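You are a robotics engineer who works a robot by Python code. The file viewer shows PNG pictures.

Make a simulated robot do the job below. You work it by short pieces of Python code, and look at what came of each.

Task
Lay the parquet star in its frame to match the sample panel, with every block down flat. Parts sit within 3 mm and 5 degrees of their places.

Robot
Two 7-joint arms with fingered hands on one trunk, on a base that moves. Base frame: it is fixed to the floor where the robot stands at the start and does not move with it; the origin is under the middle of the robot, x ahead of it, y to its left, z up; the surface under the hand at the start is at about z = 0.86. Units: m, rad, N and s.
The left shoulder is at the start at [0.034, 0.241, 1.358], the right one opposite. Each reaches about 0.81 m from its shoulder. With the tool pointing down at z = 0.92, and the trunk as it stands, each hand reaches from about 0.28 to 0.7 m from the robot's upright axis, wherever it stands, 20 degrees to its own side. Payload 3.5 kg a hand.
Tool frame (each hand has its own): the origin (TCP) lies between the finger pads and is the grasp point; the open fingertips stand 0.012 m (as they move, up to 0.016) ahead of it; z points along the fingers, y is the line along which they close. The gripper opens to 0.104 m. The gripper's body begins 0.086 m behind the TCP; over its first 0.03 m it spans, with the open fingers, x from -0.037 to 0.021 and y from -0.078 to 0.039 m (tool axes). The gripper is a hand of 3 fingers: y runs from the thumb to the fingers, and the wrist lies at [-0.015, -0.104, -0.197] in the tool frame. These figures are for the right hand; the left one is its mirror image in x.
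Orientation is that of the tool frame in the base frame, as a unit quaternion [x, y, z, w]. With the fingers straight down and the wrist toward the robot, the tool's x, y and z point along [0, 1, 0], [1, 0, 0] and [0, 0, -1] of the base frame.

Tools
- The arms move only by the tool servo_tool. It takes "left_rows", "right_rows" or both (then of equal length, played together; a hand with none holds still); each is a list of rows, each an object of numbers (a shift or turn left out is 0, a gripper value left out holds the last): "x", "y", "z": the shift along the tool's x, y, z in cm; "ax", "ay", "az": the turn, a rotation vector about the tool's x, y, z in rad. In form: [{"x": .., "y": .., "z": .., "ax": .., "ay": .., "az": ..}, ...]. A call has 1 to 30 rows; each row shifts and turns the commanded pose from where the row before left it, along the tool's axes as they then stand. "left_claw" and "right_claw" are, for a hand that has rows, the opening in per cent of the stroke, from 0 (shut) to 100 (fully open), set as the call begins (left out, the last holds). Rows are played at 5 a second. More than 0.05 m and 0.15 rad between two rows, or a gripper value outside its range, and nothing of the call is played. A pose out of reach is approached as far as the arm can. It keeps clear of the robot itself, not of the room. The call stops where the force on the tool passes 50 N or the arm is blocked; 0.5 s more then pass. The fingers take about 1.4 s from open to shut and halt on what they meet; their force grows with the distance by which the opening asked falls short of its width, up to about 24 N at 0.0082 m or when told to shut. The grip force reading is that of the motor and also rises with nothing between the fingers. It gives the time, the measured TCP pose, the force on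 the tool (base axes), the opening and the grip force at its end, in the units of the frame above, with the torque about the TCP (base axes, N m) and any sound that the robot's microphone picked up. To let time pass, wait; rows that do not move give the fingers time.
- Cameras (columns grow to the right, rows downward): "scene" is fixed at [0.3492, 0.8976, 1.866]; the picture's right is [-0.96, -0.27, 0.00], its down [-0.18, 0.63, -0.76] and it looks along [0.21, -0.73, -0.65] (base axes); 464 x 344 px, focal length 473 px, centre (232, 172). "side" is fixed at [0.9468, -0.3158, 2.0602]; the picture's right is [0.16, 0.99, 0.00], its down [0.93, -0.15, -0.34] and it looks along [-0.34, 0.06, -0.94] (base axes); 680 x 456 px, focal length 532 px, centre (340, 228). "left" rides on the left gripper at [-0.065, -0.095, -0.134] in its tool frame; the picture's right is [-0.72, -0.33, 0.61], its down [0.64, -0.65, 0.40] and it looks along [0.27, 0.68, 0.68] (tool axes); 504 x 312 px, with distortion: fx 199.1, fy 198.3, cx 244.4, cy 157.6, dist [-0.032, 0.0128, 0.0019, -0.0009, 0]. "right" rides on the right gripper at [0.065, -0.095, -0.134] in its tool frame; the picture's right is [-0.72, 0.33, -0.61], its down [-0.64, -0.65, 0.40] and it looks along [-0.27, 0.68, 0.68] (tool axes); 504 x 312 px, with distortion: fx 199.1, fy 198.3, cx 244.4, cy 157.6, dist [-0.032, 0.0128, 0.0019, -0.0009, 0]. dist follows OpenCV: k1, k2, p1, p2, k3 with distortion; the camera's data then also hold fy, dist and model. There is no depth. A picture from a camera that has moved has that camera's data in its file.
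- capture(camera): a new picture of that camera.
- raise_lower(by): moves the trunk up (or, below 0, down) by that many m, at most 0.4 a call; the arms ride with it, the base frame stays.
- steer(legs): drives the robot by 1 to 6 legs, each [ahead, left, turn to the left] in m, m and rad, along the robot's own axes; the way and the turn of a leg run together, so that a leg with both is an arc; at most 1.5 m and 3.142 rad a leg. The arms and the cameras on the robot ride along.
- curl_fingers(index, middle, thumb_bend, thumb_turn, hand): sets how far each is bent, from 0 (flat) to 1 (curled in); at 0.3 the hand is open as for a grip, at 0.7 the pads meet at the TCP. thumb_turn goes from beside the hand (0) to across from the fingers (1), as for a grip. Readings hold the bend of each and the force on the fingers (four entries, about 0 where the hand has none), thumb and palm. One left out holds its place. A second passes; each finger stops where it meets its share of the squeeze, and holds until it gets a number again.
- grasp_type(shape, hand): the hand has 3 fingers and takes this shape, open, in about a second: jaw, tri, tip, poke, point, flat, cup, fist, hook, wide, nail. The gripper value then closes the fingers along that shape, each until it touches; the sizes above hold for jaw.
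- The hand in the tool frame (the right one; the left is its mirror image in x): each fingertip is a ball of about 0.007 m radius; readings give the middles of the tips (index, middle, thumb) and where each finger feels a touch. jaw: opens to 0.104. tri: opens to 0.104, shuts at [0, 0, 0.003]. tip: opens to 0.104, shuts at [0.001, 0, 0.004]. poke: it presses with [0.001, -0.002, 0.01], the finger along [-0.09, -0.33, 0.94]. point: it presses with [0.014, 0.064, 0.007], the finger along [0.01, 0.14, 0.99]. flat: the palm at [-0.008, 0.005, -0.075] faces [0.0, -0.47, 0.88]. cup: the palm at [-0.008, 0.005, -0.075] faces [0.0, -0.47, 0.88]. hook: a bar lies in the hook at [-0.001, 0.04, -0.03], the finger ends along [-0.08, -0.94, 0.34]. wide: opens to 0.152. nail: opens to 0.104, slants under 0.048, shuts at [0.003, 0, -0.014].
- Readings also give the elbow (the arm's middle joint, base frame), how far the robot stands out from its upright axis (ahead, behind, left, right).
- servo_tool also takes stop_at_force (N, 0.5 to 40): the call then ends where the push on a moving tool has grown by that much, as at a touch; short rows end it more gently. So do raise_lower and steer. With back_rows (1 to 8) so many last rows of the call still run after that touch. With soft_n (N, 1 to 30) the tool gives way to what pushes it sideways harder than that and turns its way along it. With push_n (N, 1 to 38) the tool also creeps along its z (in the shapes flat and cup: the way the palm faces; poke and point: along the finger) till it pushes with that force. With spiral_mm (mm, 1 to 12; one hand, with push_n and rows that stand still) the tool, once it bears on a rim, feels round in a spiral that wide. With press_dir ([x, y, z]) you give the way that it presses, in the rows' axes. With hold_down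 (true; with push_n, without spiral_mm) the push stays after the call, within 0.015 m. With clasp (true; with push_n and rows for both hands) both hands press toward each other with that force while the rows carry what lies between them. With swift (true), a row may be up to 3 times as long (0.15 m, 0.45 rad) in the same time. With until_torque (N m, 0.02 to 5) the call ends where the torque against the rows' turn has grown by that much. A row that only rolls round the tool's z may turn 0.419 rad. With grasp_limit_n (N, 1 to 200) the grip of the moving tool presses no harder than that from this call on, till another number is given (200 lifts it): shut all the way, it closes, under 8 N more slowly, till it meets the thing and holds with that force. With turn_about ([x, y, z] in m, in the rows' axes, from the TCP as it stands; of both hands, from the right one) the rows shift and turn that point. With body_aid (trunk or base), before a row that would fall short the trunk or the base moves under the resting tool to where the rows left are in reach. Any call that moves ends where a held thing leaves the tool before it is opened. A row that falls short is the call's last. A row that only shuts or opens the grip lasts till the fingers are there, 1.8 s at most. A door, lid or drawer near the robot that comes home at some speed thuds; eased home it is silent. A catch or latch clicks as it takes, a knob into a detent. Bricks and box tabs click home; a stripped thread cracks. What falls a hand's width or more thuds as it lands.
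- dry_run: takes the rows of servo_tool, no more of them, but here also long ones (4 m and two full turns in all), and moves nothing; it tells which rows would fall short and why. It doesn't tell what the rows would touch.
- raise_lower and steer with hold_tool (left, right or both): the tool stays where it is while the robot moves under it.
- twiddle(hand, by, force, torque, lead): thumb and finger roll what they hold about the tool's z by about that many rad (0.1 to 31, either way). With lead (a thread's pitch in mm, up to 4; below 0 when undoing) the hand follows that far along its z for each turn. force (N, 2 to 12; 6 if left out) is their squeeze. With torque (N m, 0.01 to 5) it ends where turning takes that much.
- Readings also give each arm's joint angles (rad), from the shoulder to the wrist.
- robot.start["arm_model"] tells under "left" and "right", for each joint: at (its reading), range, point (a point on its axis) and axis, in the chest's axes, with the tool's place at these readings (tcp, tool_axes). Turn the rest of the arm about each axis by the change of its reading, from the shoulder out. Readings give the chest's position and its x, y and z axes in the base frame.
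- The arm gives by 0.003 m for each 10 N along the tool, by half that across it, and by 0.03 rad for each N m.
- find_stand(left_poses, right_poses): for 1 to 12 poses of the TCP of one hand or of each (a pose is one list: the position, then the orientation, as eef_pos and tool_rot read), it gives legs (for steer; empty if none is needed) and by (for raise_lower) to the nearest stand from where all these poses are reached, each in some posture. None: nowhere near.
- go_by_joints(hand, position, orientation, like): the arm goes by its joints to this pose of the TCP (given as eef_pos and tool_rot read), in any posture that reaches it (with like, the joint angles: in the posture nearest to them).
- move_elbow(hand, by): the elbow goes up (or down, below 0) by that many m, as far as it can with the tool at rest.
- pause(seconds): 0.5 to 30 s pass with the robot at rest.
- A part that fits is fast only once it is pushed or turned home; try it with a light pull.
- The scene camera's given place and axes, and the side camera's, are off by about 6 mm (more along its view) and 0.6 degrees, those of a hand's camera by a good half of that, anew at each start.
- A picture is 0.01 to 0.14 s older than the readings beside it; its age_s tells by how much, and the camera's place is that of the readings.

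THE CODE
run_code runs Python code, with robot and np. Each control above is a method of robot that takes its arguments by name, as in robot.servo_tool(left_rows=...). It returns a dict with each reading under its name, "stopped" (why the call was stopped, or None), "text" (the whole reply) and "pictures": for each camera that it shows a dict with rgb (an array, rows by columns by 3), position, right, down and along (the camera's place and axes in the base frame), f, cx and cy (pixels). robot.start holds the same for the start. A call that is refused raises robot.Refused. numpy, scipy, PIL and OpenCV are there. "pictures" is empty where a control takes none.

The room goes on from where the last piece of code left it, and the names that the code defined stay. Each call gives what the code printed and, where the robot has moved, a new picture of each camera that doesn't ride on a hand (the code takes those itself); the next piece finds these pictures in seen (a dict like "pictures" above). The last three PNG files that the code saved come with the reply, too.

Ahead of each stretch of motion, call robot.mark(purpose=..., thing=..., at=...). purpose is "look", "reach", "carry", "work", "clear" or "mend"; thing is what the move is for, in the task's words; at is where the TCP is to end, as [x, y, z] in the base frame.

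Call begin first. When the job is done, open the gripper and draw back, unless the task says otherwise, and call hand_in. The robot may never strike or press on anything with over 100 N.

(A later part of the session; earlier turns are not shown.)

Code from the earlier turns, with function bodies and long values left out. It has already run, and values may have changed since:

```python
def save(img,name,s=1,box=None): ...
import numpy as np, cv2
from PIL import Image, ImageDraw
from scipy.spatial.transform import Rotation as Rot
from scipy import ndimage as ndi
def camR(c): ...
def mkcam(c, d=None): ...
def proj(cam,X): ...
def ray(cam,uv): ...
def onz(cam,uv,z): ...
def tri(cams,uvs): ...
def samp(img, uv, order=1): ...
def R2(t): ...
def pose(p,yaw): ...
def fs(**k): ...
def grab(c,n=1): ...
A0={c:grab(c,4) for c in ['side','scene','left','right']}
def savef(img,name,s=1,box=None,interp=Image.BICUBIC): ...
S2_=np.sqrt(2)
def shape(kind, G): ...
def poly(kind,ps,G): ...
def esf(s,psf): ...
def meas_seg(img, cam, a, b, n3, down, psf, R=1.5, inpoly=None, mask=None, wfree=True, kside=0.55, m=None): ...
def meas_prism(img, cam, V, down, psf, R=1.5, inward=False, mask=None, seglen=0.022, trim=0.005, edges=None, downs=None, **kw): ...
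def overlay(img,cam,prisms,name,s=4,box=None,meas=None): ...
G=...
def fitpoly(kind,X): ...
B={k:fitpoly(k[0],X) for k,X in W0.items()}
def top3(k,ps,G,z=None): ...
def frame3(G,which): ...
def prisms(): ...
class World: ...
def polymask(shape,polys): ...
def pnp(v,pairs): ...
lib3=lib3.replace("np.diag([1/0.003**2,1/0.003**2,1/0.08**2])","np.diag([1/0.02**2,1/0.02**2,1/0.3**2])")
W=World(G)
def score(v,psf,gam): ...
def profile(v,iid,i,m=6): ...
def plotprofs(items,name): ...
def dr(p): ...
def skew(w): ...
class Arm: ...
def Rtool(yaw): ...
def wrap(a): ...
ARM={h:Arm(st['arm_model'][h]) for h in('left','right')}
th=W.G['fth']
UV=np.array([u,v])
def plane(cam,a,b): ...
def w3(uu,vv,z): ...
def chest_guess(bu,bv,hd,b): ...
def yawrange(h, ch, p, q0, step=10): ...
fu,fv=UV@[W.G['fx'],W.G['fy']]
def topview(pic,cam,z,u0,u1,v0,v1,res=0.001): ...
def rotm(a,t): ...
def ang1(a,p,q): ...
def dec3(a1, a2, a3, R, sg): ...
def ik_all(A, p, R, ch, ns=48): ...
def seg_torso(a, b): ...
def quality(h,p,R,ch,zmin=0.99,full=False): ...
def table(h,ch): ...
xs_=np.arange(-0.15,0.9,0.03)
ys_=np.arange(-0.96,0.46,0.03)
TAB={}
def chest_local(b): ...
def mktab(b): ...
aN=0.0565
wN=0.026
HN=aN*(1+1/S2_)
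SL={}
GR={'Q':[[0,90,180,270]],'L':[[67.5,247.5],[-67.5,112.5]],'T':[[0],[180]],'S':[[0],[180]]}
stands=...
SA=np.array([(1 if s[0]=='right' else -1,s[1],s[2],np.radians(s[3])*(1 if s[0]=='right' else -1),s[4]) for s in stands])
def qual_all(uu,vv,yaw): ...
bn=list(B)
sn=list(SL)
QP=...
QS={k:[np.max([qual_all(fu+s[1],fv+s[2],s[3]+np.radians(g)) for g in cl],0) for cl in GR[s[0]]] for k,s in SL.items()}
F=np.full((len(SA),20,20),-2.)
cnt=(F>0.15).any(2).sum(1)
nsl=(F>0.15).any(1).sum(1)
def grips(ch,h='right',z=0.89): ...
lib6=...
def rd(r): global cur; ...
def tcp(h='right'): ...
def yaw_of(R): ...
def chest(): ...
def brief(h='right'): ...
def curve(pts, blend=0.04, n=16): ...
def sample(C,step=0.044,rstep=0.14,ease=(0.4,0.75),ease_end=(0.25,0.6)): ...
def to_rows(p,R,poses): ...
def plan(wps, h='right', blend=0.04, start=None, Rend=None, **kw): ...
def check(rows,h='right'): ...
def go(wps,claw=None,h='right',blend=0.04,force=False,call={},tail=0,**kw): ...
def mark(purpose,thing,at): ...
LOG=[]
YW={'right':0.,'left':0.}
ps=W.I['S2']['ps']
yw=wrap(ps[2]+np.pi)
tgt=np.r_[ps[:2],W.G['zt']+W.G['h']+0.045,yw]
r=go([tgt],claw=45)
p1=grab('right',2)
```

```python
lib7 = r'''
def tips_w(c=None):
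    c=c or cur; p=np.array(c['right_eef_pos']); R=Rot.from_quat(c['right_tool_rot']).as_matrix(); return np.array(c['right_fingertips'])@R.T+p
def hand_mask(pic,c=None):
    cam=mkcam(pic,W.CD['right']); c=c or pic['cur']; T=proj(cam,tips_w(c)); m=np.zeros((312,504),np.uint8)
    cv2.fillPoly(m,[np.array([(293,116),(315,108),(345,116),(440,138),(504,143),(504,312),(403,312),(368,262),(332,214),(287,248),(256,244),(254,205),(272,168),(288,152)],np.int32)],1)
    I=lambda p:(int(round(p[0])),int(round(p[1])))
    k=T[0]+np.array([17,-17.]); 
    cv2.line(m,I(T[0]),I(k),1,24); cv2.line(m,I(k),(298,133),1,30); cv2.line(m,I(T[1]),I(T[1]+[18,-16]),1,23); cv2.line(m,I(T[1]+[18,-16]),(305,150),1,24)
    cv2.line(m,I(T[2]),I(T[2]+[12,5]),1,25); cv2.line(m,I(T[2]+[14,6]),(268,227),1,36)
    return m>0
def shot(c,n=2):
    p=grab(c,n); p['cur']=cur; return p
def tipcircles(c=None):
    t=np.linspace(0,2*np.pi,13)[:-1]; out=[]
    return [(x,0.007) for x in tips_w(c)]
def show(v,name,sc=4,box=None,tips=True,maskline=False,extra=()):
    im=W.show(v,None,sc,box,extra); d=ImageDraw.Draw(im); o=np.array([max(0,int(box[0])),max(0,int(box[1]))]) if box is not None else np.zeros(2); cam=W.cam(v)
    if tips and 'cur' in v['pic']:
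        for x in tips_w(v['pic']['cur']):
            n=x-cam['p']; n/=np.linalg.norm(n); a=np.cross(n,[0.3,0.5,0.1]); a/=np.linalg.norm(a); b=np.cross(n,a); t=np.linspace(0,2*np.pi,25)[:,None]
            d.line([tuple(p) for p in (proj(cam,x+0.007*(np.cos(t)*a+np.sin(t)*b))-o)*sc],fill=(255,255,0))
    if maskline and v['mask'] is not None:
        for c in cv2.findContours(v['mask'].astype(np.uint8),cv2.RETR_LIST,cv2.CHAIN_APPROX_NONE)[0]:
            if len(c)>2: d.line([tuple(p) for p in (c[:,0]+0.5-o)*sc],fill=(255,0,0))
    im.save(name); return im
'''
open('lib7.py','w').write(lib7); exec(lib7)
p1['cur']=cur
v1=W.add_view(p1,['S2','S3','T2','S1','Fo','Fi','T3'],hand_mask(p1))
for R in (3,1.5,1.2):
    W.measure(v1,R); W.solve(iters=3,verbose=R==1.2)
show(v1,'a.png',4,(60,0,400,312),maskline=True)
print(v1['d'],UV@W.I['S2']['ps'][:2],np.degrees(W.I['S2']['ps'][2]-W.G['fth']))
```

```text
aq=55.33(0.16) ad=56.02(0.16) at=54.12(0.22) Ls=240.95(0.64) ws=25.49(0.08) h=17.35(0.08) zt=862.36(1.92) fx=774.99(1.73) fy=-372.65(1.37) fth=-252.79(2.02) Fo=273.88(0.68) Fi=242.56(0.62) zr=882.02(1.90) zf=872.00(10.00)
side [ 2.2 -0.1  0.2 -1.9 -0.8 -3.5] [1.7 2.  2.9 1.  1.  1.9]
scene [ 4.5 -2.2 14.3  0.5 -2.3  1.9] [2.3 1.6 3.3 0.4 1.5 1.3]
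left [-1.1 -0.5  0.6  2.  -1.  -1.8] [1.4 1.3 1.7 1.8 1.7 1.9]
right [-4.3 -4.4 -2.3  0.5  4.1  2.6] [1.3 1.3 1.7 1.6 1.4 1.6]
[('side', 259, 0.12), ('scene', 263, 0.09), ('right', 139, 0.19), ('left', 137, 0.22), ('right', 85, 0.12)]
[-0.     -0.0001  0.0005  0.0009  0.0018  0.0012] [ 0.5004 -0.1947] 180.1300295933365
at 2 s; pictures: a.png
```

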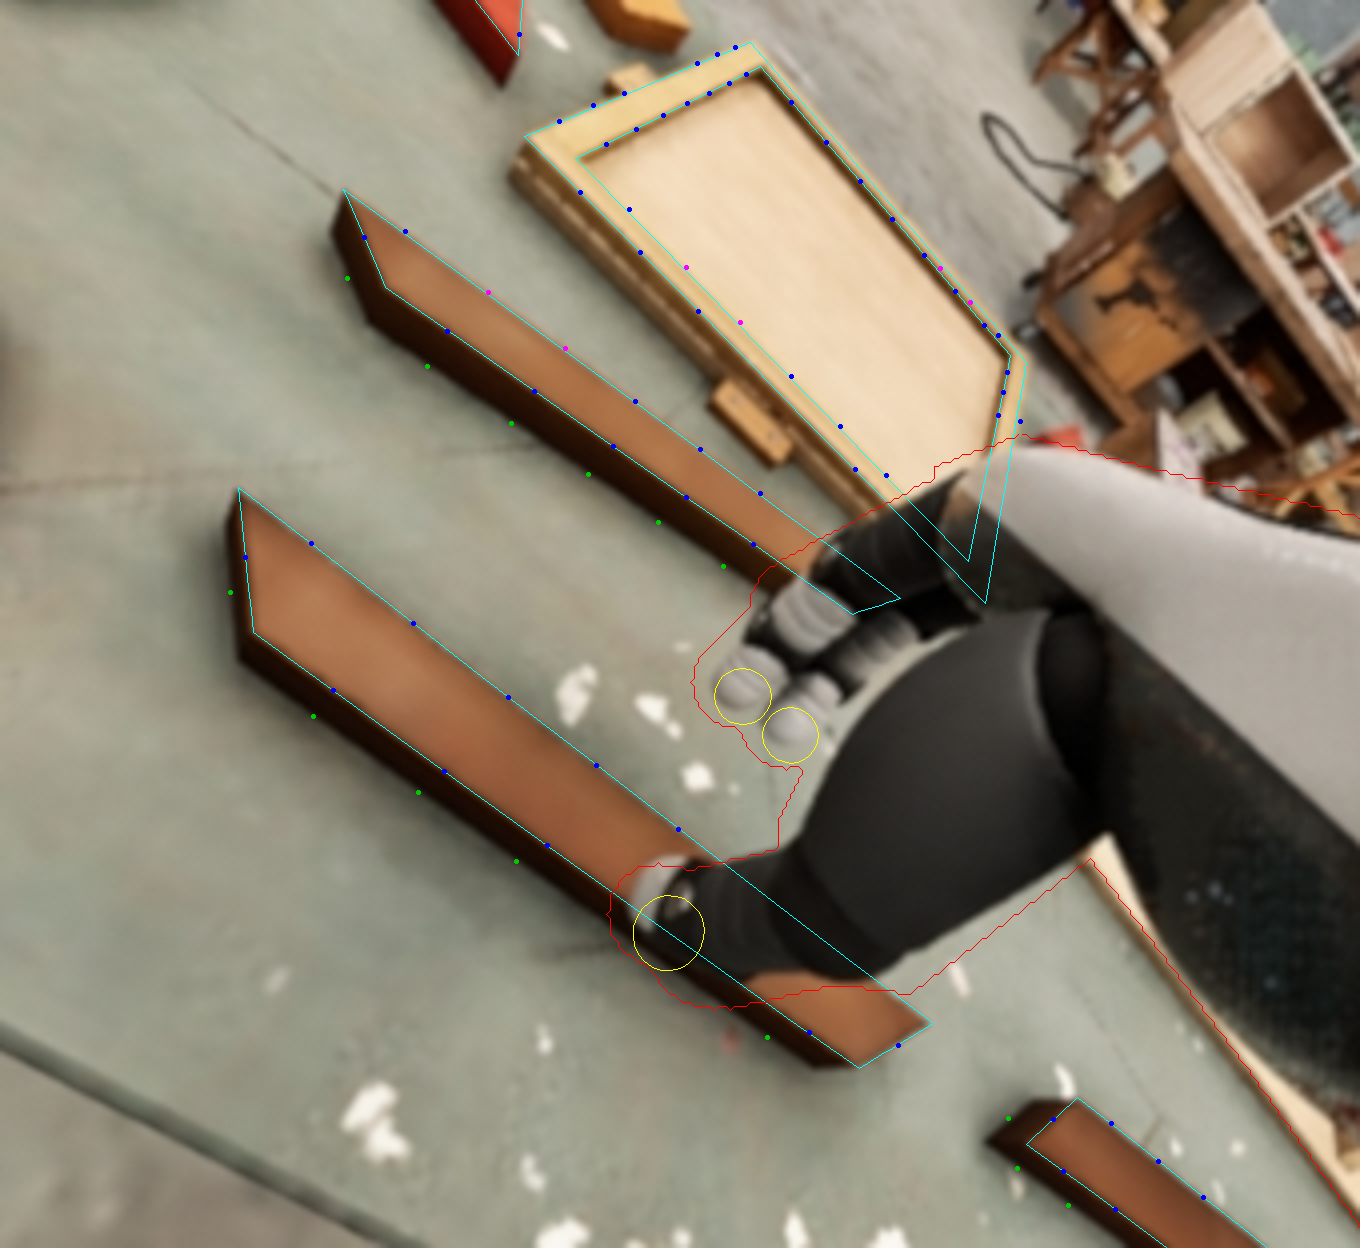

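```python
A0['right']['cur']=LOG[0]
def tipview(pic,cd,box,sc=10):
    cam=mkcam(pic,cd); im=overlay(pic['img']*1.0,cam,[],None,sc,box); d=ImageDraw.Draw(im); o=np.array(box[:2])
    for c_,col in((np.zeros(6),(255,0,0)),(cd,(255,255,0))):
        cam=mkcam(pic,c_)
        for x in tips_w(pic['cur']):
            n=x-cam['p']; n/=np.linalg.norm(n); a=np.cross(n,[0.3,0.5,0.1]); a/=np.linalg.norm(a); b=np.cross(n,a); t=np.linspace(0,2*np.pi,25)[:,None]
            d.line([tuple(p) for p in (proj(cam,x+0.007*(np.cos(t)*a+np.sin(t)*b))-o)*sc],fill=col)
    return im
def hcat(ims,name):
    im=Image.new('RGB',(sum(i.width for i in ims),max(i.height for i in ims))); x=0
    for i in ims: im.paste(i,(x,0)); x+=i.width
    im.save(name)
hcat([tipview(A0['right'],W.CD['right'],(190,125,290,290),7),tipview(p1,W.CD['right'],(190,125,290,290),7)],'a.png')
s1=shot('side'); c1=shot('scene')
hcat([tipview(s1,W.CD['side'],(275,165,325,225),14),tipview(c1,W.CD['scene'],(280,110,340,170),14)],'b.png')
for pic in (A0['right'],p1):
    c=pic['cur']; R=Rot.from_quat(c['right_tool_rot']).as_matrix(); print(R.T@(pic['position']-c['right_eef_pos']),(camR(pic)@R).round(4))
```

```text
[ 0.0641 -0.0949 -0.135 ] [[-0.7187  0.325  -0.6147]
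 [-0.6406 -0.6532  0.4037]
 [-0.2703  0.6839  0.6776]]
[ 0.0644 -0.0953 -0.1352] [[-0.7203  0.3272 -0.6117]
 [-0.6399 -0.654   0.4036]
 [-0.268   0.6821  0.6804]]
at 2 s; pictures: a.png, b.png
```

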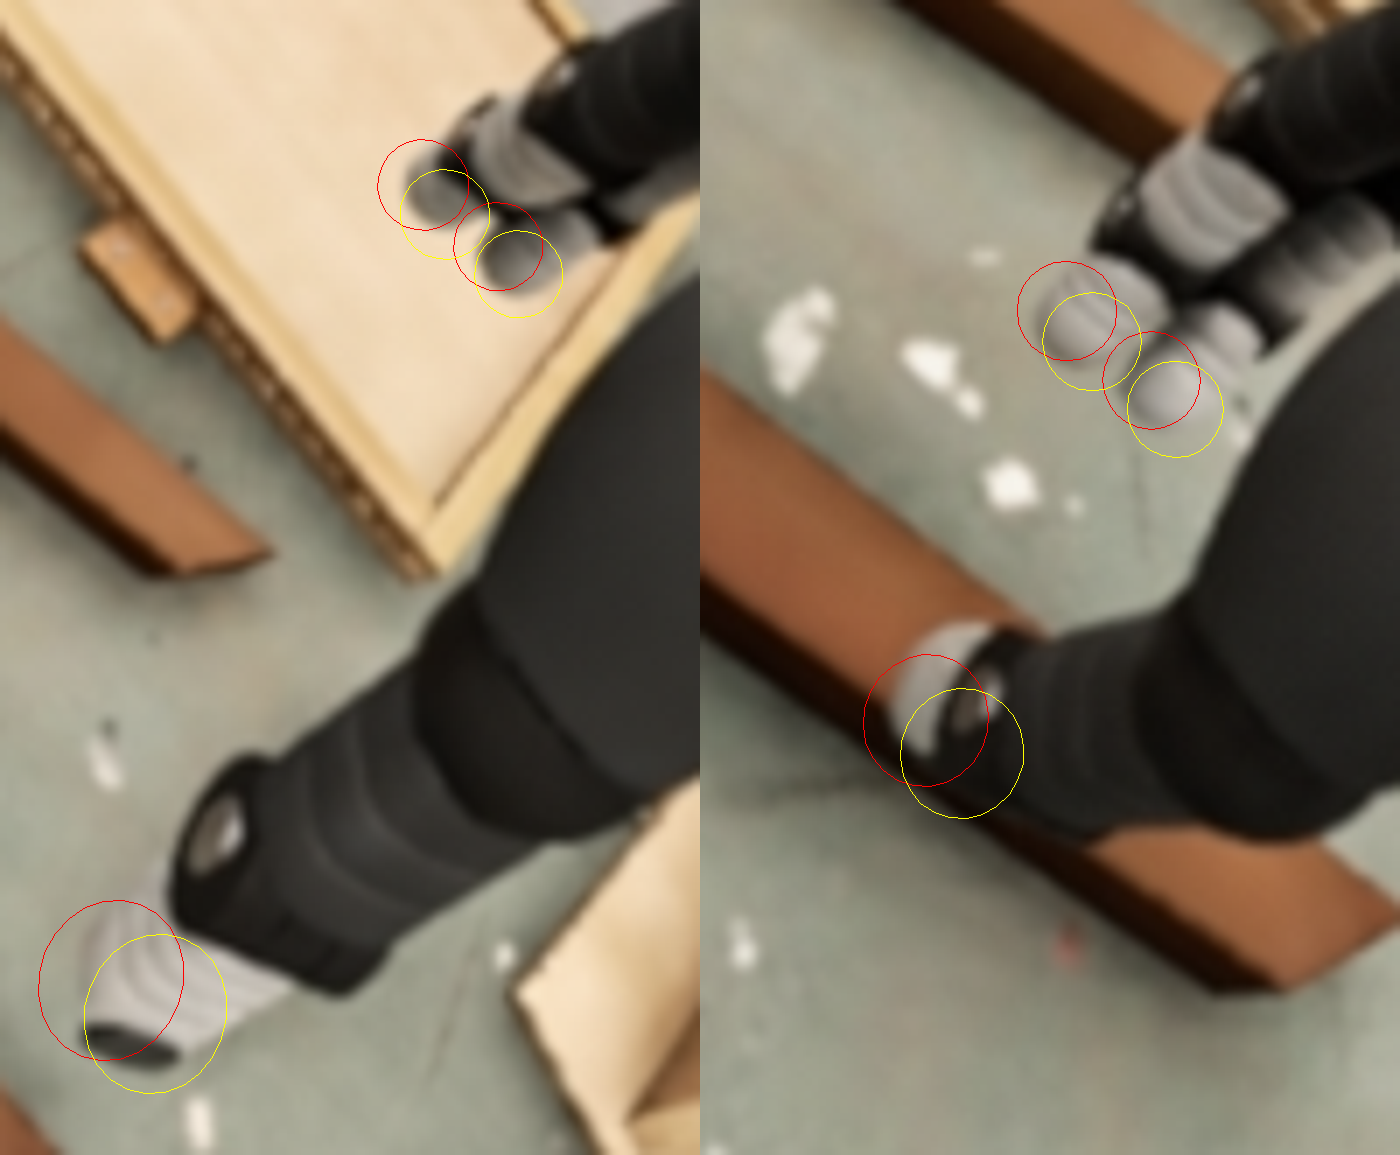

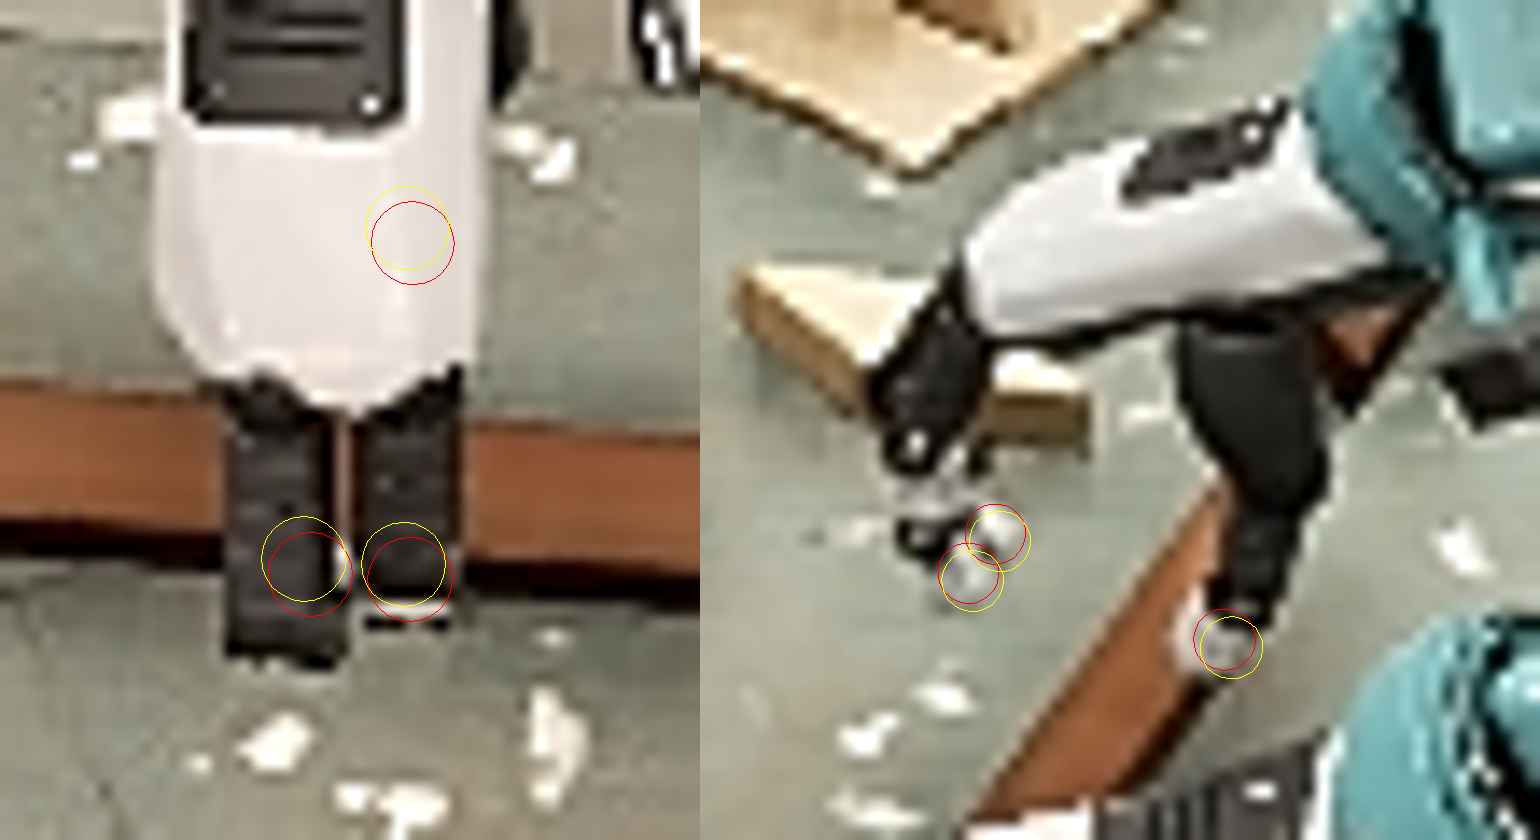

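```python
lib3=lib3.replace("            for k in Gk: i=idx['G',k]; H[i,i]+=","""            if freecam:
                for (pn,Xt,uv,sd_) in getattr(s,'tipobs',[]):
                    f_=lambda d:(proj(mkcam(pn,s.CD['right']+d),Xt)-uv).ravel()/sd_
                    r=f_(0); J=np.array([(f_(1e-5*e)-r)/1e-5 for e in np.eye(6)]).T; i=idx['C','right']
                    H[i:i+6,i:i+6]+=J.T@J; g[i:i+6]+=J.T@r
            for k in Gk: i=idx['G',k]; H[i,i]+=""")
open('lib3.py','w').write(lib3); Wold=W; exec(lib3); W=World(G); W.__dict__.update(Wold.__dict__)
def cam_in_tool(pics):
    ps=[];Rs=[]
    for pic in pics:
        c=pic['cur']; R=Rot.from_quat(c['right_tool_rot']).as_matrix(); ps.append(R.T@(pic['position']-c['right_eef_pos'])); Rs.append(camR(pic)@R)
    Rm=Rot.from_matrix(np.array(Rs)).mean().as_matrix(); q={k:pics[0][k] for k in('f','fy','cx','cy','dist')}
    q.update(position=np.mean(ps,0),right=Rm[0],down=Rm[1],along=Rm[2]); return q
CT=cam_in_tool([A0['right'],p1])
W.tipobs=[(CT,np.array(LOG[0]['right_fingertips'][:2]),np.array([(440,190),(513,258)])/7+[190,125],0.7),(CT,np.array(p1['cur']['right_fingertips'][:2]),np.array([(378,320),(463,390)])/7+[190,125],0.7)]
for v_ in W.V:
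    for iid in('Fi',):
        if iid in v_['M']: v_['M'][iid]=[q for q in v_['M'][iid] if q['w']>0]
W.solve(iters=4,verbose=True)
th=W.G['fth']; u=np.array([np.cos(th),np.sin(th)]); v=np.array([-u[1],u[0]]); UV=np.array([u,v])
ps=W.I['S2']['ps']; yw=wrap(ps[2]+np.pi); print(UV@ps[:2])
xy=ps[:2]+Rtool(yw)[:2,0]*0.0012
zt=W.G['zt']
mark('reach','border strip',np.r_[xy,zt+0.016])
r=go([np.r_[xy,zt+0.020,yw]])
r=go([np.r_[xy,zt+0.006,yw]],step=0.002,ease=(),ease_end=(),call=dict(stop_at_force=2.5))
print(r['text'][:60]); print([l for l in r['text'].split('\n') if l.startswith('right')])
```

```text
aq=55.36(0.15) ad=56.06(0.16) at=54.15(0.22) Ls=241.17(0.63) ws=25.51(0.08) h=17.38(0.08) zt=862.11(1.36) fx=772.89(1.51) fy=-375.03(0.94) fth=-253.94(1.94) Fo=274.05(0.67) Fi=241.91(0.62) zr=881.74(1.33) zf=872.00(10.00)
side [ 1.4 -1.9  0.1 -2.1 -1.9 -2.3] [1.3 1.9 2.6 1.  1.  1.8]
scene [ 4.8 -3.3 14.7  0.2 -0.9  2.3] [2.3 1.  3.3 0.4 1.5 1.3]
left [ 0.5 -0.6 -1.1  2.2 -0.4 -0.8] [1.1 0.9 1.3 1.8 1.7 1.8]
right [-3.1 -1.8 -3.  -0.8  4.   3.3] [0.5 0.5 1.6 1.5 1.4 1.6]
[('side', 245, 0.11), ('scene', 254, 0.09), ('right', 133, 0.16), ('left', 136, 0.21), ('right', 79, 0.1)]
[ 0.499  -0.1968]
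t=2.7 stop=None uv=[ 0.4993 -0.1962] z=0.8829 yaw=0.33 tilt=[-0.16  0.02] F=[0.6, 0.8, -0.2] gap=0.0467 gf=0.0 elbow=[ 0.157 -0.362  1.092] q=[ 0.04  0.54 -0.29  1.78  0.12 -1.09  0.69]
   rows 3 miss mm [ 0.18 -0.62  0.79] yaw deg 0.21
t=5.0 stop=stopped in row 8 (right hand): the force on the tool changed by as much as was asked; the commanded pose now lies on the row's line, as far along as the tool got uv=[ 0.4993 -0.1958] z=0.8726 yaw=-0.15 tilt=[ 0.21 -0.27] F=[0.1, 0.0, 1.5] gap=0.0470 gf=0.1 elbow=[ 0.154 -0.355  1.09 ] q=[ 0.04  0.52 -0.29  1.74  0.1  -1.05  0.7 ]
   > right_touch: [[0.01, 0.0315, 0.0121], -, -]
   > stopped in row 8 (right hand): the force on the tool changed by as much as was asked; the commanded pose now lies on the row's line, as far along as the tool got
   rows 8 miss mm [ 0.28 -0.32  4.49] yaw deg -0.27
time: 5.0
left_eef_pos: [0.3953, 0.1052, 1.096]
left_tool_ro
['right_eef_pos: [0.4341, -0.315, 0.8726]', 'right_tool_rot: [0.792, 0.611, 0.003, 0.0]', 'right_contact_force: [0.1, 0.0, 1.5]', 'right_torque: [-0.04, -0.01, 0.04]', 'right_finger_gap: 0.047', 'right_grasp_force: 0.1', 'right_shape: jaw', 'right_bend: [0.52, 0.52, 0.52, 1.0]', 'right_finger forces: [0.4, 0.0, 0.0, 0.0, 0.1, 0.0]', 'right_fingertips: [[0.0059, 0.0299, 0.0038], [-0.0107, 0.0304, 0.0038], [0.0001, -0.0323, 0.0036]]', 'right_touch: [[0.01, 0.0315, 0.0121], -, -]', 'right_joint angles: [0.038, 0.518, -0.293, 1.742, 0.096, -1.052, 0.702]', 'right_elbow: [0.0595, -0.3818, 1.0898]', "right joints allow a turn about the tool's z of: [2.793, -2.618]"]
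at 5 s; pictures: scene, side
```

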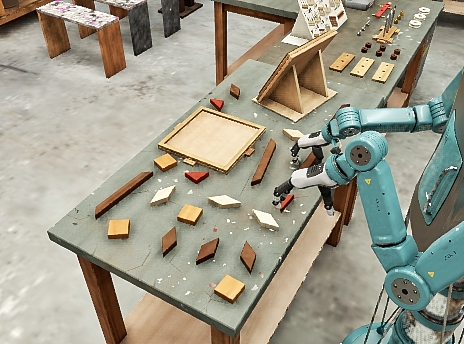

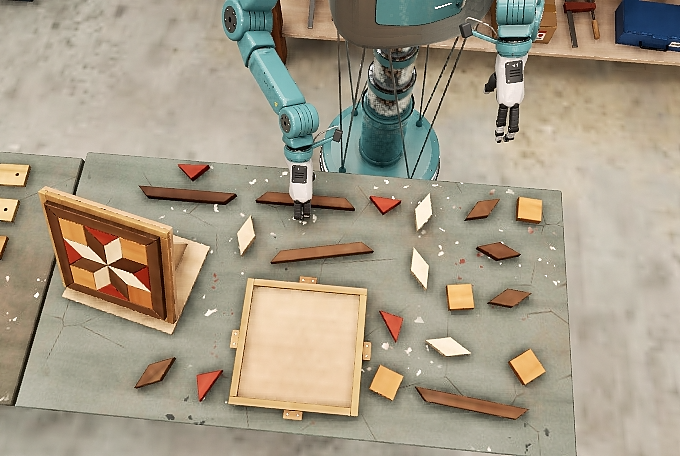

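```python
W.G0['zt']=0.8615; W.Gs['zt']=0.0006
def rel(d,dyaw=0,n=1,h='right'):
    R=tcp(h)[1]; dd=R.T@np.array(d,float)*100/n
    return [dict(x=float(dd[0]),y=float(dd[1]),z=float(dd[2]),az=float(-dyaw/n)) for i in range(n)]
def fingers():
    print('   ',[l for l in cur['text'].split('\n') if l.startswith(('right_finger f','right_fingertips','right_touch','right_bend'))])
r=rd(robot.servo_tool(right_rows=rel([0,0,0.0053])+[dict(x=0.)])); brief()
r=rd(robot.servo_tool(right_rows=[dict(x=0.)],right_claw=0,grasp_limit_n=8)); brief(); fingers()
p2=shot('right'); v2=W.add_view(p2,['S2','S3','T2','S1','Fo','Fi'],hand_mask(p2))
show(v2,'a.png',5,(60,20,340,260))
```

```text
t=5.5 stop=None uv=[ 0.5001 -0.1964] z=0.8769 yaw=-0.31 tilt=[ 0.23 -0.11] F=[-0.3, 0.2, -0.5] gap=0.0470 gf=0.1 elbow=[ 0.154 -0.358  1.094] q=[ 0.04  0.52 -0.29  1.76  0.1  -1.07  0.7 ]
t=7.0 stop=None uv=[ 0.5002 -0.1963] z=0.8767 yaw=-0.15 tilt=[ 0.23 -0.11] F=[-0.2, 0.6, -0.8] gap=0.0222 gf=7.9 elbow=[ 0.156 -0.357  1.089] q=[ 0.04  0.52 -0.29  1.76  0.1  -1.07  0.7 ]
   > right_touch: [[0.0063, 0.0106, 0.0043], [-0.0114, 0.0102, 0.0039], [0.0, -0.0142, 0.0019]]
    ['right_bend: [0.63, 0.63, 0.6, 1.0]', 'right_finger forces: [3.9, 1.6, 0.0, 0.1, 5.7, 0.0]', 'right_fingertips: [[0.006, 0.0157, 0.0037], [-0.0112, 0.0175, 0.0043], [-0.0002, -0.0202, 0.0027]]', 'right_touch: [[0.0063, 0.0106, 0.0043], [-0.0114, 0.0102, 0.0039], [0.0, -0.0142, 0.0019]]']
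at 7 s; pictures: scene, side, a.png
```

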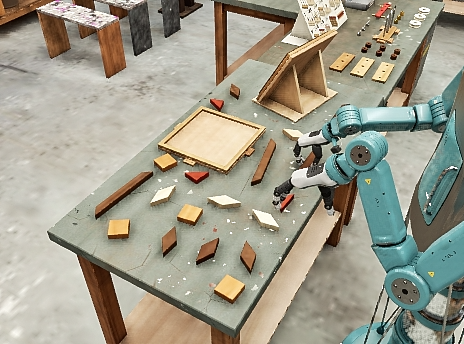

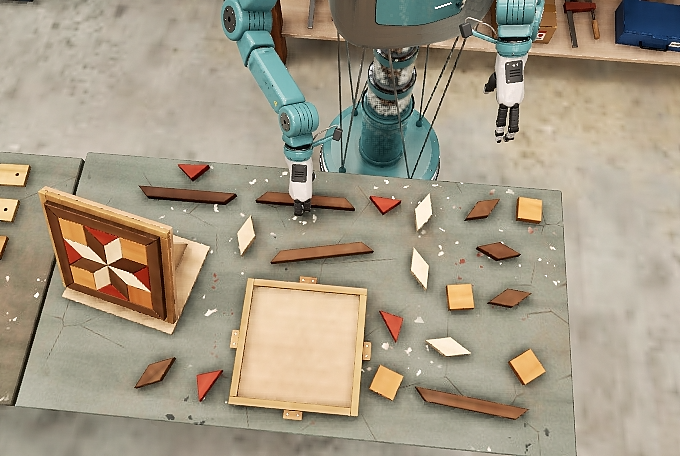

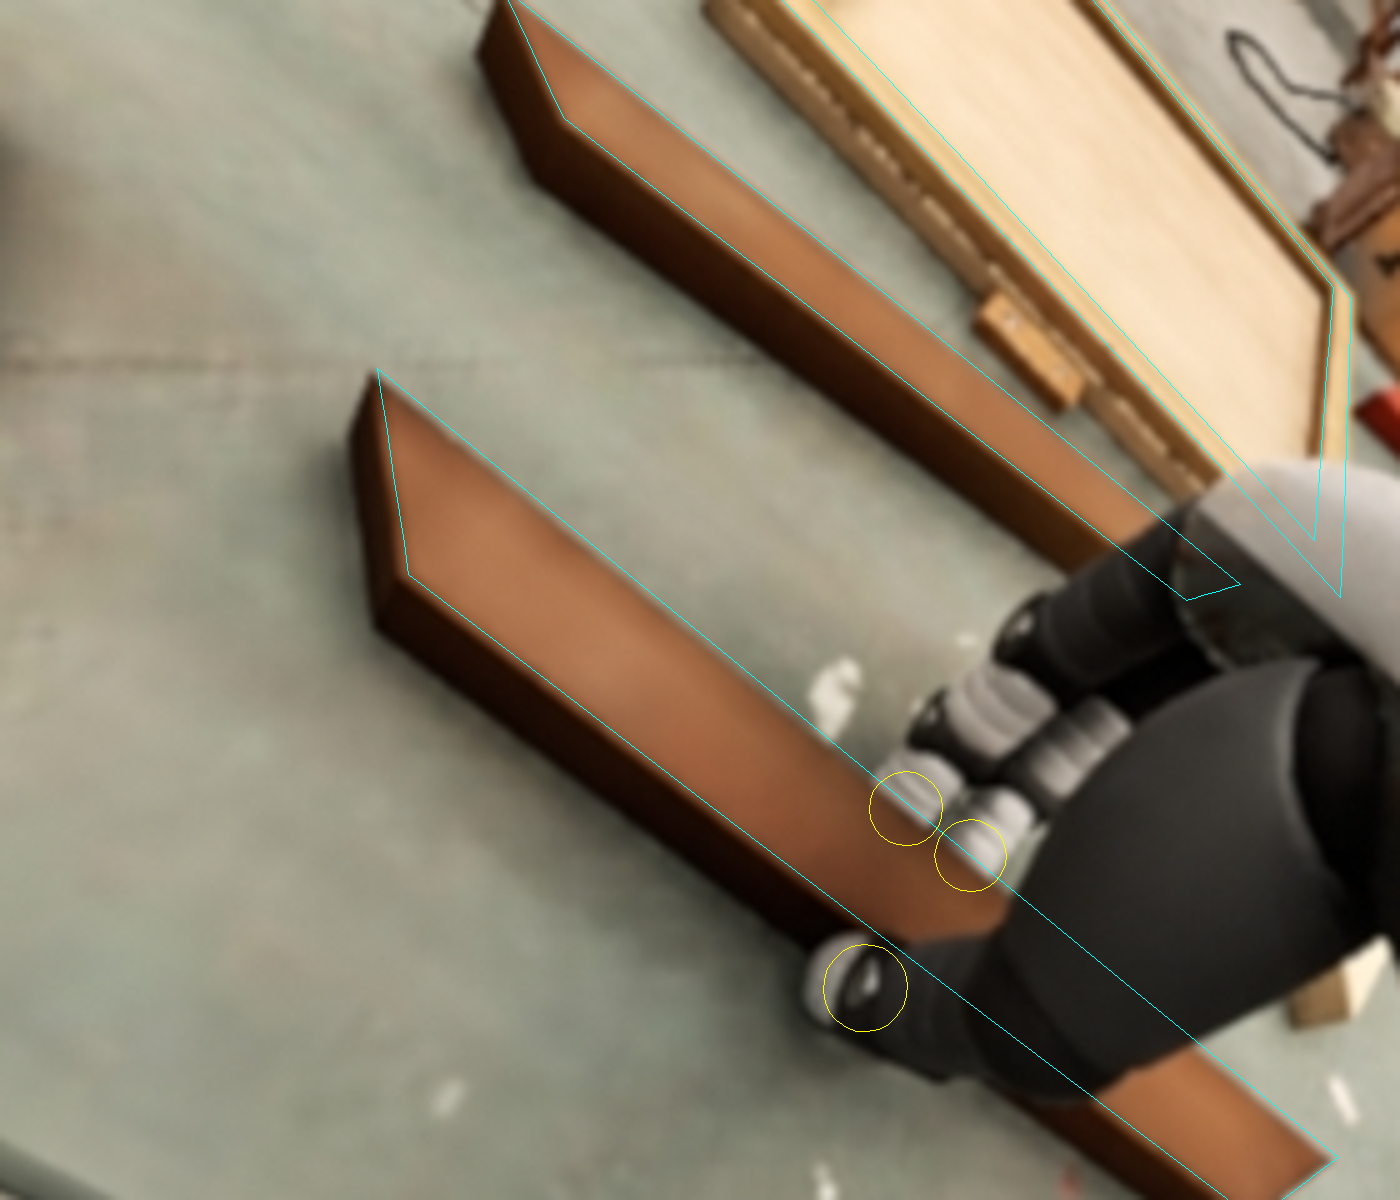

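```python
fu,fv=UV@[W.G['fx'],W.G['fy']]
def pk(k,yawdeg):
    p=W.I[k]['ps']; c=[wrap(p[2]-th+np.radians(g)) for cl in GR[k[0]] for g in cl]; y=min(c,key=lambda a:abs(wrap(a-np.radians(yawdeg)))); return (k,np.r_[p[:2],0.878],y)
def sl(k,yawdeg): s=SL[k]; return (k,w3(fu+s[1],fv+s[2],0.90),np.radians(yawdeg))
LA=[sl('Sr',-90),pk('S4',0),sl('Sn',0),pk('Q2',8),sl('Qnr',0),pk('D2',-28),sl('d4',-90),pk('L4',-33),sl('d5',-45),pk('T1',2),sl('Tn',0),pk('T3',-58),sl('Tr',-90),pk('L2',62),sl('d3',45),pk('D3',-6),sl('d6',0),pk('Q1',0),sl('Qnl',0),pk('Q3',35),sl('Qfr',0),pk('D1',13),sl('d2',0),pk('L3',86),sl('d1',-45)]
res=[]
for bu in (0.15,0.17,0.19):
  for bv in (0.05,0.09,0.13,0.17,0.21):
    for hd in (20,30,40,50):
      for b in (-0.05,-0.1,-0.15,-0.2):
        ch=chest_guess(bu,bv,np.radians(hd),b); q=np.array([quality('right',p,Rtool(th+y),ch) for k,p,y in LA])
        res.append((np.minimum(q,0.3).sum()+q.min(),bu,bv,hd,b,q))
res.sort(key=lambda x:-x[0])
for x in res[:10]: print(np.round(x[:5],2),[(LA[i][0],round(x[5][i],2)) for i in np.argsort(x[5])[:6]])
```

```text
[ 7.55  0.17  0.05 50.   -0.1 ] [('D2', np.float64(0.2)), ('S4', np.float64(0.27)), ('D1', np.float64(0.28)), ('Q1', np.float64(0.31)), ('Sn', np.float64(0.32)), ('L2', np.float64(0.34))]
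[ 7.55  0.17  0.09 40.   -0.15] [('D1', np.float64(0.21)), ('D2', np.float64(0.24)), ('Q1', np.float64(0.3)), ('Sn', np.float64(0.31)), ('S4', np.float64(0.31)), ('T1', np.float64(0.32))]
[ 7.54  0.15  0.05 50.   -0.15] [('D2', np.float64(0.22)), ('D1', np.float64(0.22)), ('Sn', np.float64(0.29)), ('L2', np.float64(0.3)), ('Q1', np.float64(0.31)), ('S4', np.float64(0.32))]
[ 7.54  0.17  0.09 50.   -0.05] [('D2', np.float64(0.22)), ('S4', np.float64(0.24)), ('D1', np.float64(0.27)), ('Q1', np.float64(0.29)), ('T3', np.float64(0.4)), ('L2', np.float64(0.41))]
[ 7.53  0.15  0.09 50.   -0.1 ] [('D1', np.float64(0.22)), ('D2', np.float64(0.22)), ('Q1', np.float64(0.28)), ('S4', np.float64(0.29)), ('L2', np.float64(0.33)), ('T3', np.float64(0.43))]
[ 7.52  0.19  0.05 50.   -0.05] [('S4', np.float64(0.21)), ('D2', np.float64(0.22)), ('D1', np.float64(0.28)), ('Q1', np.float64(0.33)), ('T3', np.float64(0.33)), ('Q3', np.float64(0.35))]
[ 7.47  0.19  0.09 40.   -0.1 ] [('D1', np.float64(0.21)), ('D2', np.float64(0.23)), ('Q1', np.float64(0.26)), ('S4', np.float64(0.26)), ('Sn', np.float64(0.34)), ('T3', np.float64(0.34))]
[ 7.45  0.17  0.13 40.   -0.1 ] [('D1', np.float64(0.2)), ('D2', np.float64(0.2)), ('Q1', np.float64(0.26)), ('S4', np.float64(0.28)), ('L2', np.float64(0.37)), ('T3', np.float64(0.42))]
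[ 7.42  0.19  0.09 50.   -0.05] [('D2', np.float64(0.17)), ('D1', np.float64(0.22)), ('Q1', np.float64(0.26)), ('T3', np.float64(0.37)), ('L2', np.float64(0.38)), ('S4', np.float64(0.4))]
[ 7.4   0.19  0.05 50.   -0.1 ] [('D2', np.float64(0.17)), ('D1', np.float64(0.24)), ('Sn', np.float64(0.25)), ('Q1', np.float64(0.28)), ('T3', np.float64(0.29)), ('Qnl', np.float64(0.32))]
at 7 s; pictures: none, as the robot has not moved
```

```python
p,R=tcp(); yw=yaw_of(R)
rowsR,_,SR=plan([np.r_[p[:2],0.93,yw],np.r_[p[:2]+[0.02,-0.04],1.07,yw-0.35]],ease=(0.2,0.5,0.8))
rowsL,_,SLf=plan([np.r_[0.27,0.40,1.05,0.45]],h='left')
n=max(len(rowsR),len(rowsL)); print(len(rowsR),len(rowsL))
rowsR+=[dict(x=0.)]*(n-len(rowsR)); rowsL+=[dict(x=0.)]*(n-len(rowsL))
t=robot.dry_run(right_rows=rowsR,left_rows=rowsL)['text']; print(t)
if 'short' not in t:
    s=SL['Sr']; mark('carry','border strip',w3(fu+s[1],fv+s[2],0.89))
    r=rd(robot.servo_tool(right_rows=rowsR,left_rows=rowsL)); YW['right']=yaw_of(tcp()[1]); YW['left']=0.45; brief(); fingers()
    p3=shot('right'); savef(p3['img'],'a.png',3)
```

```text
8 10
left hand would fall short: row 4, 5, 6, 7, 8, 9 (row 4: joint 4, 6 at its end (1 is at the shoulder); short by 0.021 m and 0.035 rad; the last pose is in reach with the trunk moved by 0.05 m; with body_aid the robot looks for a place from which the rows are in reach)
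left fingertips at the last pose, as now bent (base frame): [[0.326, 0.42, 1.046], [0.319, 0.436, 1.045], [0.218, 0.375, 1.047]]
right fingertips at the last pose, as now bent (base frame): [[0.47, -0.359, 1.067], [0.461, -0.373, 1.067], [0.437, -0.343, 1.068]]
at 7 s; pictures: scene, side
```

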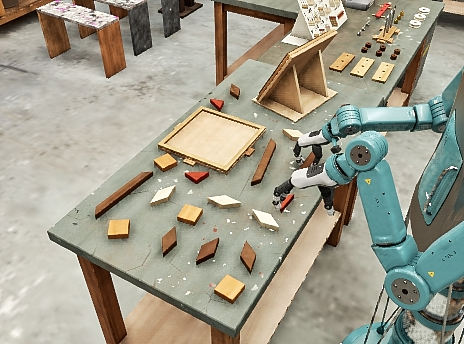

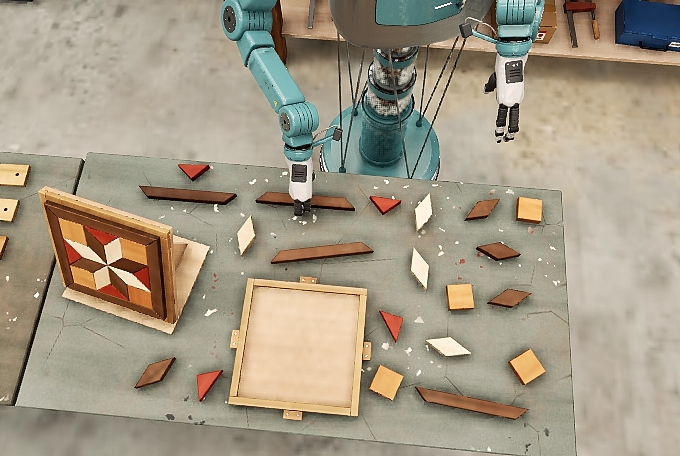

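```python
rowsR,_,SR=plan([np.r_[p[:2],0.93,yw],np.r_[p[:2]+[0.02,-0.04],1.06,yw-0.35]],ease=(0.2,0.5,0.8))
rowsL,_,SLf=plan([np.r_[0.40,0.29,1.02,0.15],np.r_[0.31,0.42,0.98,0.4]],h='left',blend=0.1)
n=max(len(rowsR),len(rowsL)); print(len(rowsR),len(rowsL))
rowsR+=[dict(x=0.)]*(n-len(rowsR)); rowsL+=[dict(x=0.)]*(n-len(rowsL))
t=robot.dry_run(right_rows=rowsR,left_rows=rowsL)['text']; print(t)
if 'short' not in t:
    s=SL['Sr']; mark('carry','border strip',w3(fu+s[1],fv+s[2],0.89))
    r=rd(robot.servo_tool(right_rows=rowsR,left_rows=rowsL)); YW['right']=yaw_of(tcp()[1]); YW['left']=0.4; brief(); fingers()
    p3=shot('right'); savef(p3['img'],'a.png',3)
```

```text
7 11
every row is in reach
left fingertips at the last pose, as now bent (base frame): [[0.367, 0.437, 0.976], [0.361, 0.453, 0.975], [0.256, 0.398, 0.977]]
right fingertips at the last pose, as now bent (base frame): [[0.47, -0.359, 1.056], [0.461, -0.373, 1.056], [0.437, -0.343, 1.057]]
t=9.7 stop=None uv=[ 0.5274 -0.2289] z=1.0619 yaw=-20.07 tilt=[0.1  0.05] F=[-0.1, 0.9, -0.9] gap=0.0215 gf=8.1 elbow=[ 0.229 -0.349  1.116] q=[ 0.32  0.55 -0.14  2.07  0.15 -1.78  0.81]
   > right_touch: [[0.0058, 0.0114, 0.004], [-0.0112, 0.0108, 0.0045], [-0.0002, -0.0143, 0.0031]]
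    ['right_bend: [0.63, 0.63, 0.6, 1.0]', 'right_finger forces: [5.0, 2.3, 0.0, 0.1, 7.2, 0.0]', 'right_fingertips: [[0.006, 0.0157, 0.0037], [-0.0104, 0.0163, 0.004], [-0.0002, -0.0202, 0.0027]]', 'right_touch: [[0.0058, 0.0114, 0.004], [-0.0112, 0.0108, 0.0045], [-0.0002, -0.0143, 0.0031]]']
at 10 s; pictures: scene, side, a.png
```

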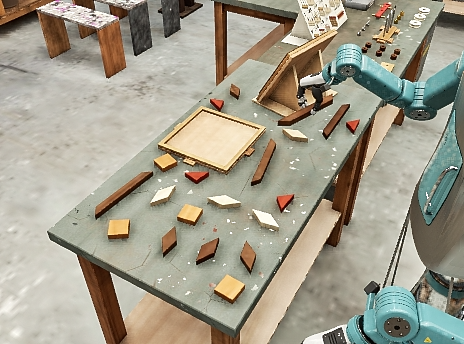

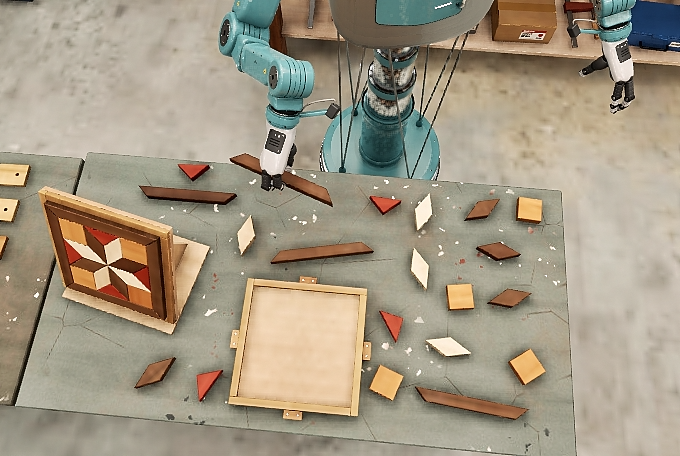

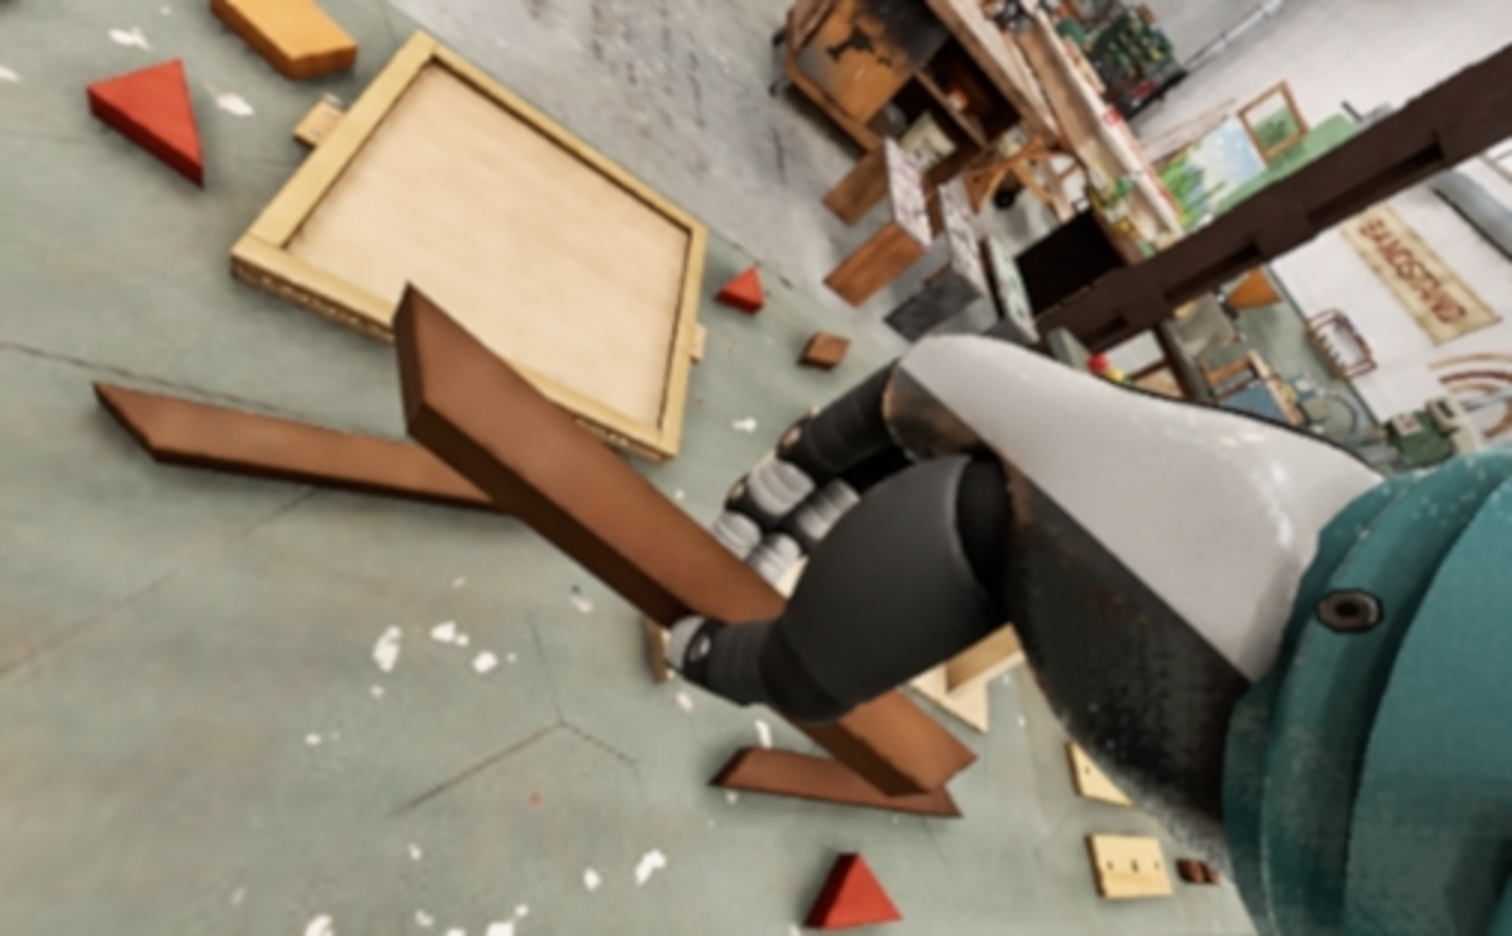

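```python
def leg_to(bu,bv,hd):
    x,y,h=cur['robot x, y, heading']; d=R2(h).T@(w3(bu,bv,0)[:2]-[x,y]); t=wrap(th+hd-h)
    V=np.array([[np.sin(t)/t,-(1-np.cos(t))/t],[(1-np.cos(t))/t,np.sin(t)/t]]) if abs(t)>1e-4 else np.eye(2)
    a=np.linalg.solve(V,d); return [float(a[0]),float(a[1]),float(t)]
lg=leg_to(0.17,0.07,np.radians(45)); print(lg)
r=rd(robot.steer(legs=[lg])); YW['right']=yaw_of(tcp()[1]); brief()
x,y,h=cur['robot x, y, heading']; print('stand',UV@[x,y],np.degrees(h-th),cur['stands out'])
p4=shot('right')
if cur['stopped'] is None:
    r=rd(robot.raise_lower(by=-0.12)); brief(); print(cur['chest position'],cur['chest axes'],cur['left_eef_pos'])
p5=shot('right'); savef(p5['img'],'a.png',3)
```

```text
[0.1849784834500322, -0.02250438765345416, 0.5314624356706554]
t=11.9 stop=None uv=[0.7389 0.1405] z=1.0612 yaw=10.50 tilt=[0.17 0.16] F=[0.6, 0.4, -0.1] gap=0.0211 gf=8.0 elbow=[ 0.539 -0.111  1.118] q=[ 0.32  0.55 -0.14  2.07  0.15 -1.78  0.81]
   > right_touch: [[0.0069, 0.0112, 0.004], [-0.0114, 0.0112, 0.004], [-0.0001, -0.0147, 0.0033]]
stand [0.1692 0.0695] 44.858912828749 [0.497, 0.24, 0.468, 0.465]
t=13.9 stop=None uv=[0.739 0.14 ] z=0.9409 yaw=10.50 tilt=[0.17 0.16] F=[-0.5, 0.1, -0.8] gap=0.0209 gf=7.9 elbow=[ 0.519 -0.08   0.969] q=[ 0.3   0.38  0.01  2.16  0.02 -1.83  0.63]
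   > right_touch: [[0.0054, 0.0109, 0.0048], [-0.0111, 0.0111, 0.0039], [-0.0003, -0.0145, 0.0026]]
[0.2123, 0.0441, 1.2392] [[0.8574, 0.5045, -0.1019], [-0.5071, 0.8619, 0.0001], [0.0878, 0.0516, 0.9948]] [0.2349, 0.5445, 0.8603]
at 14 s; pictures: scene, side, a.png
```

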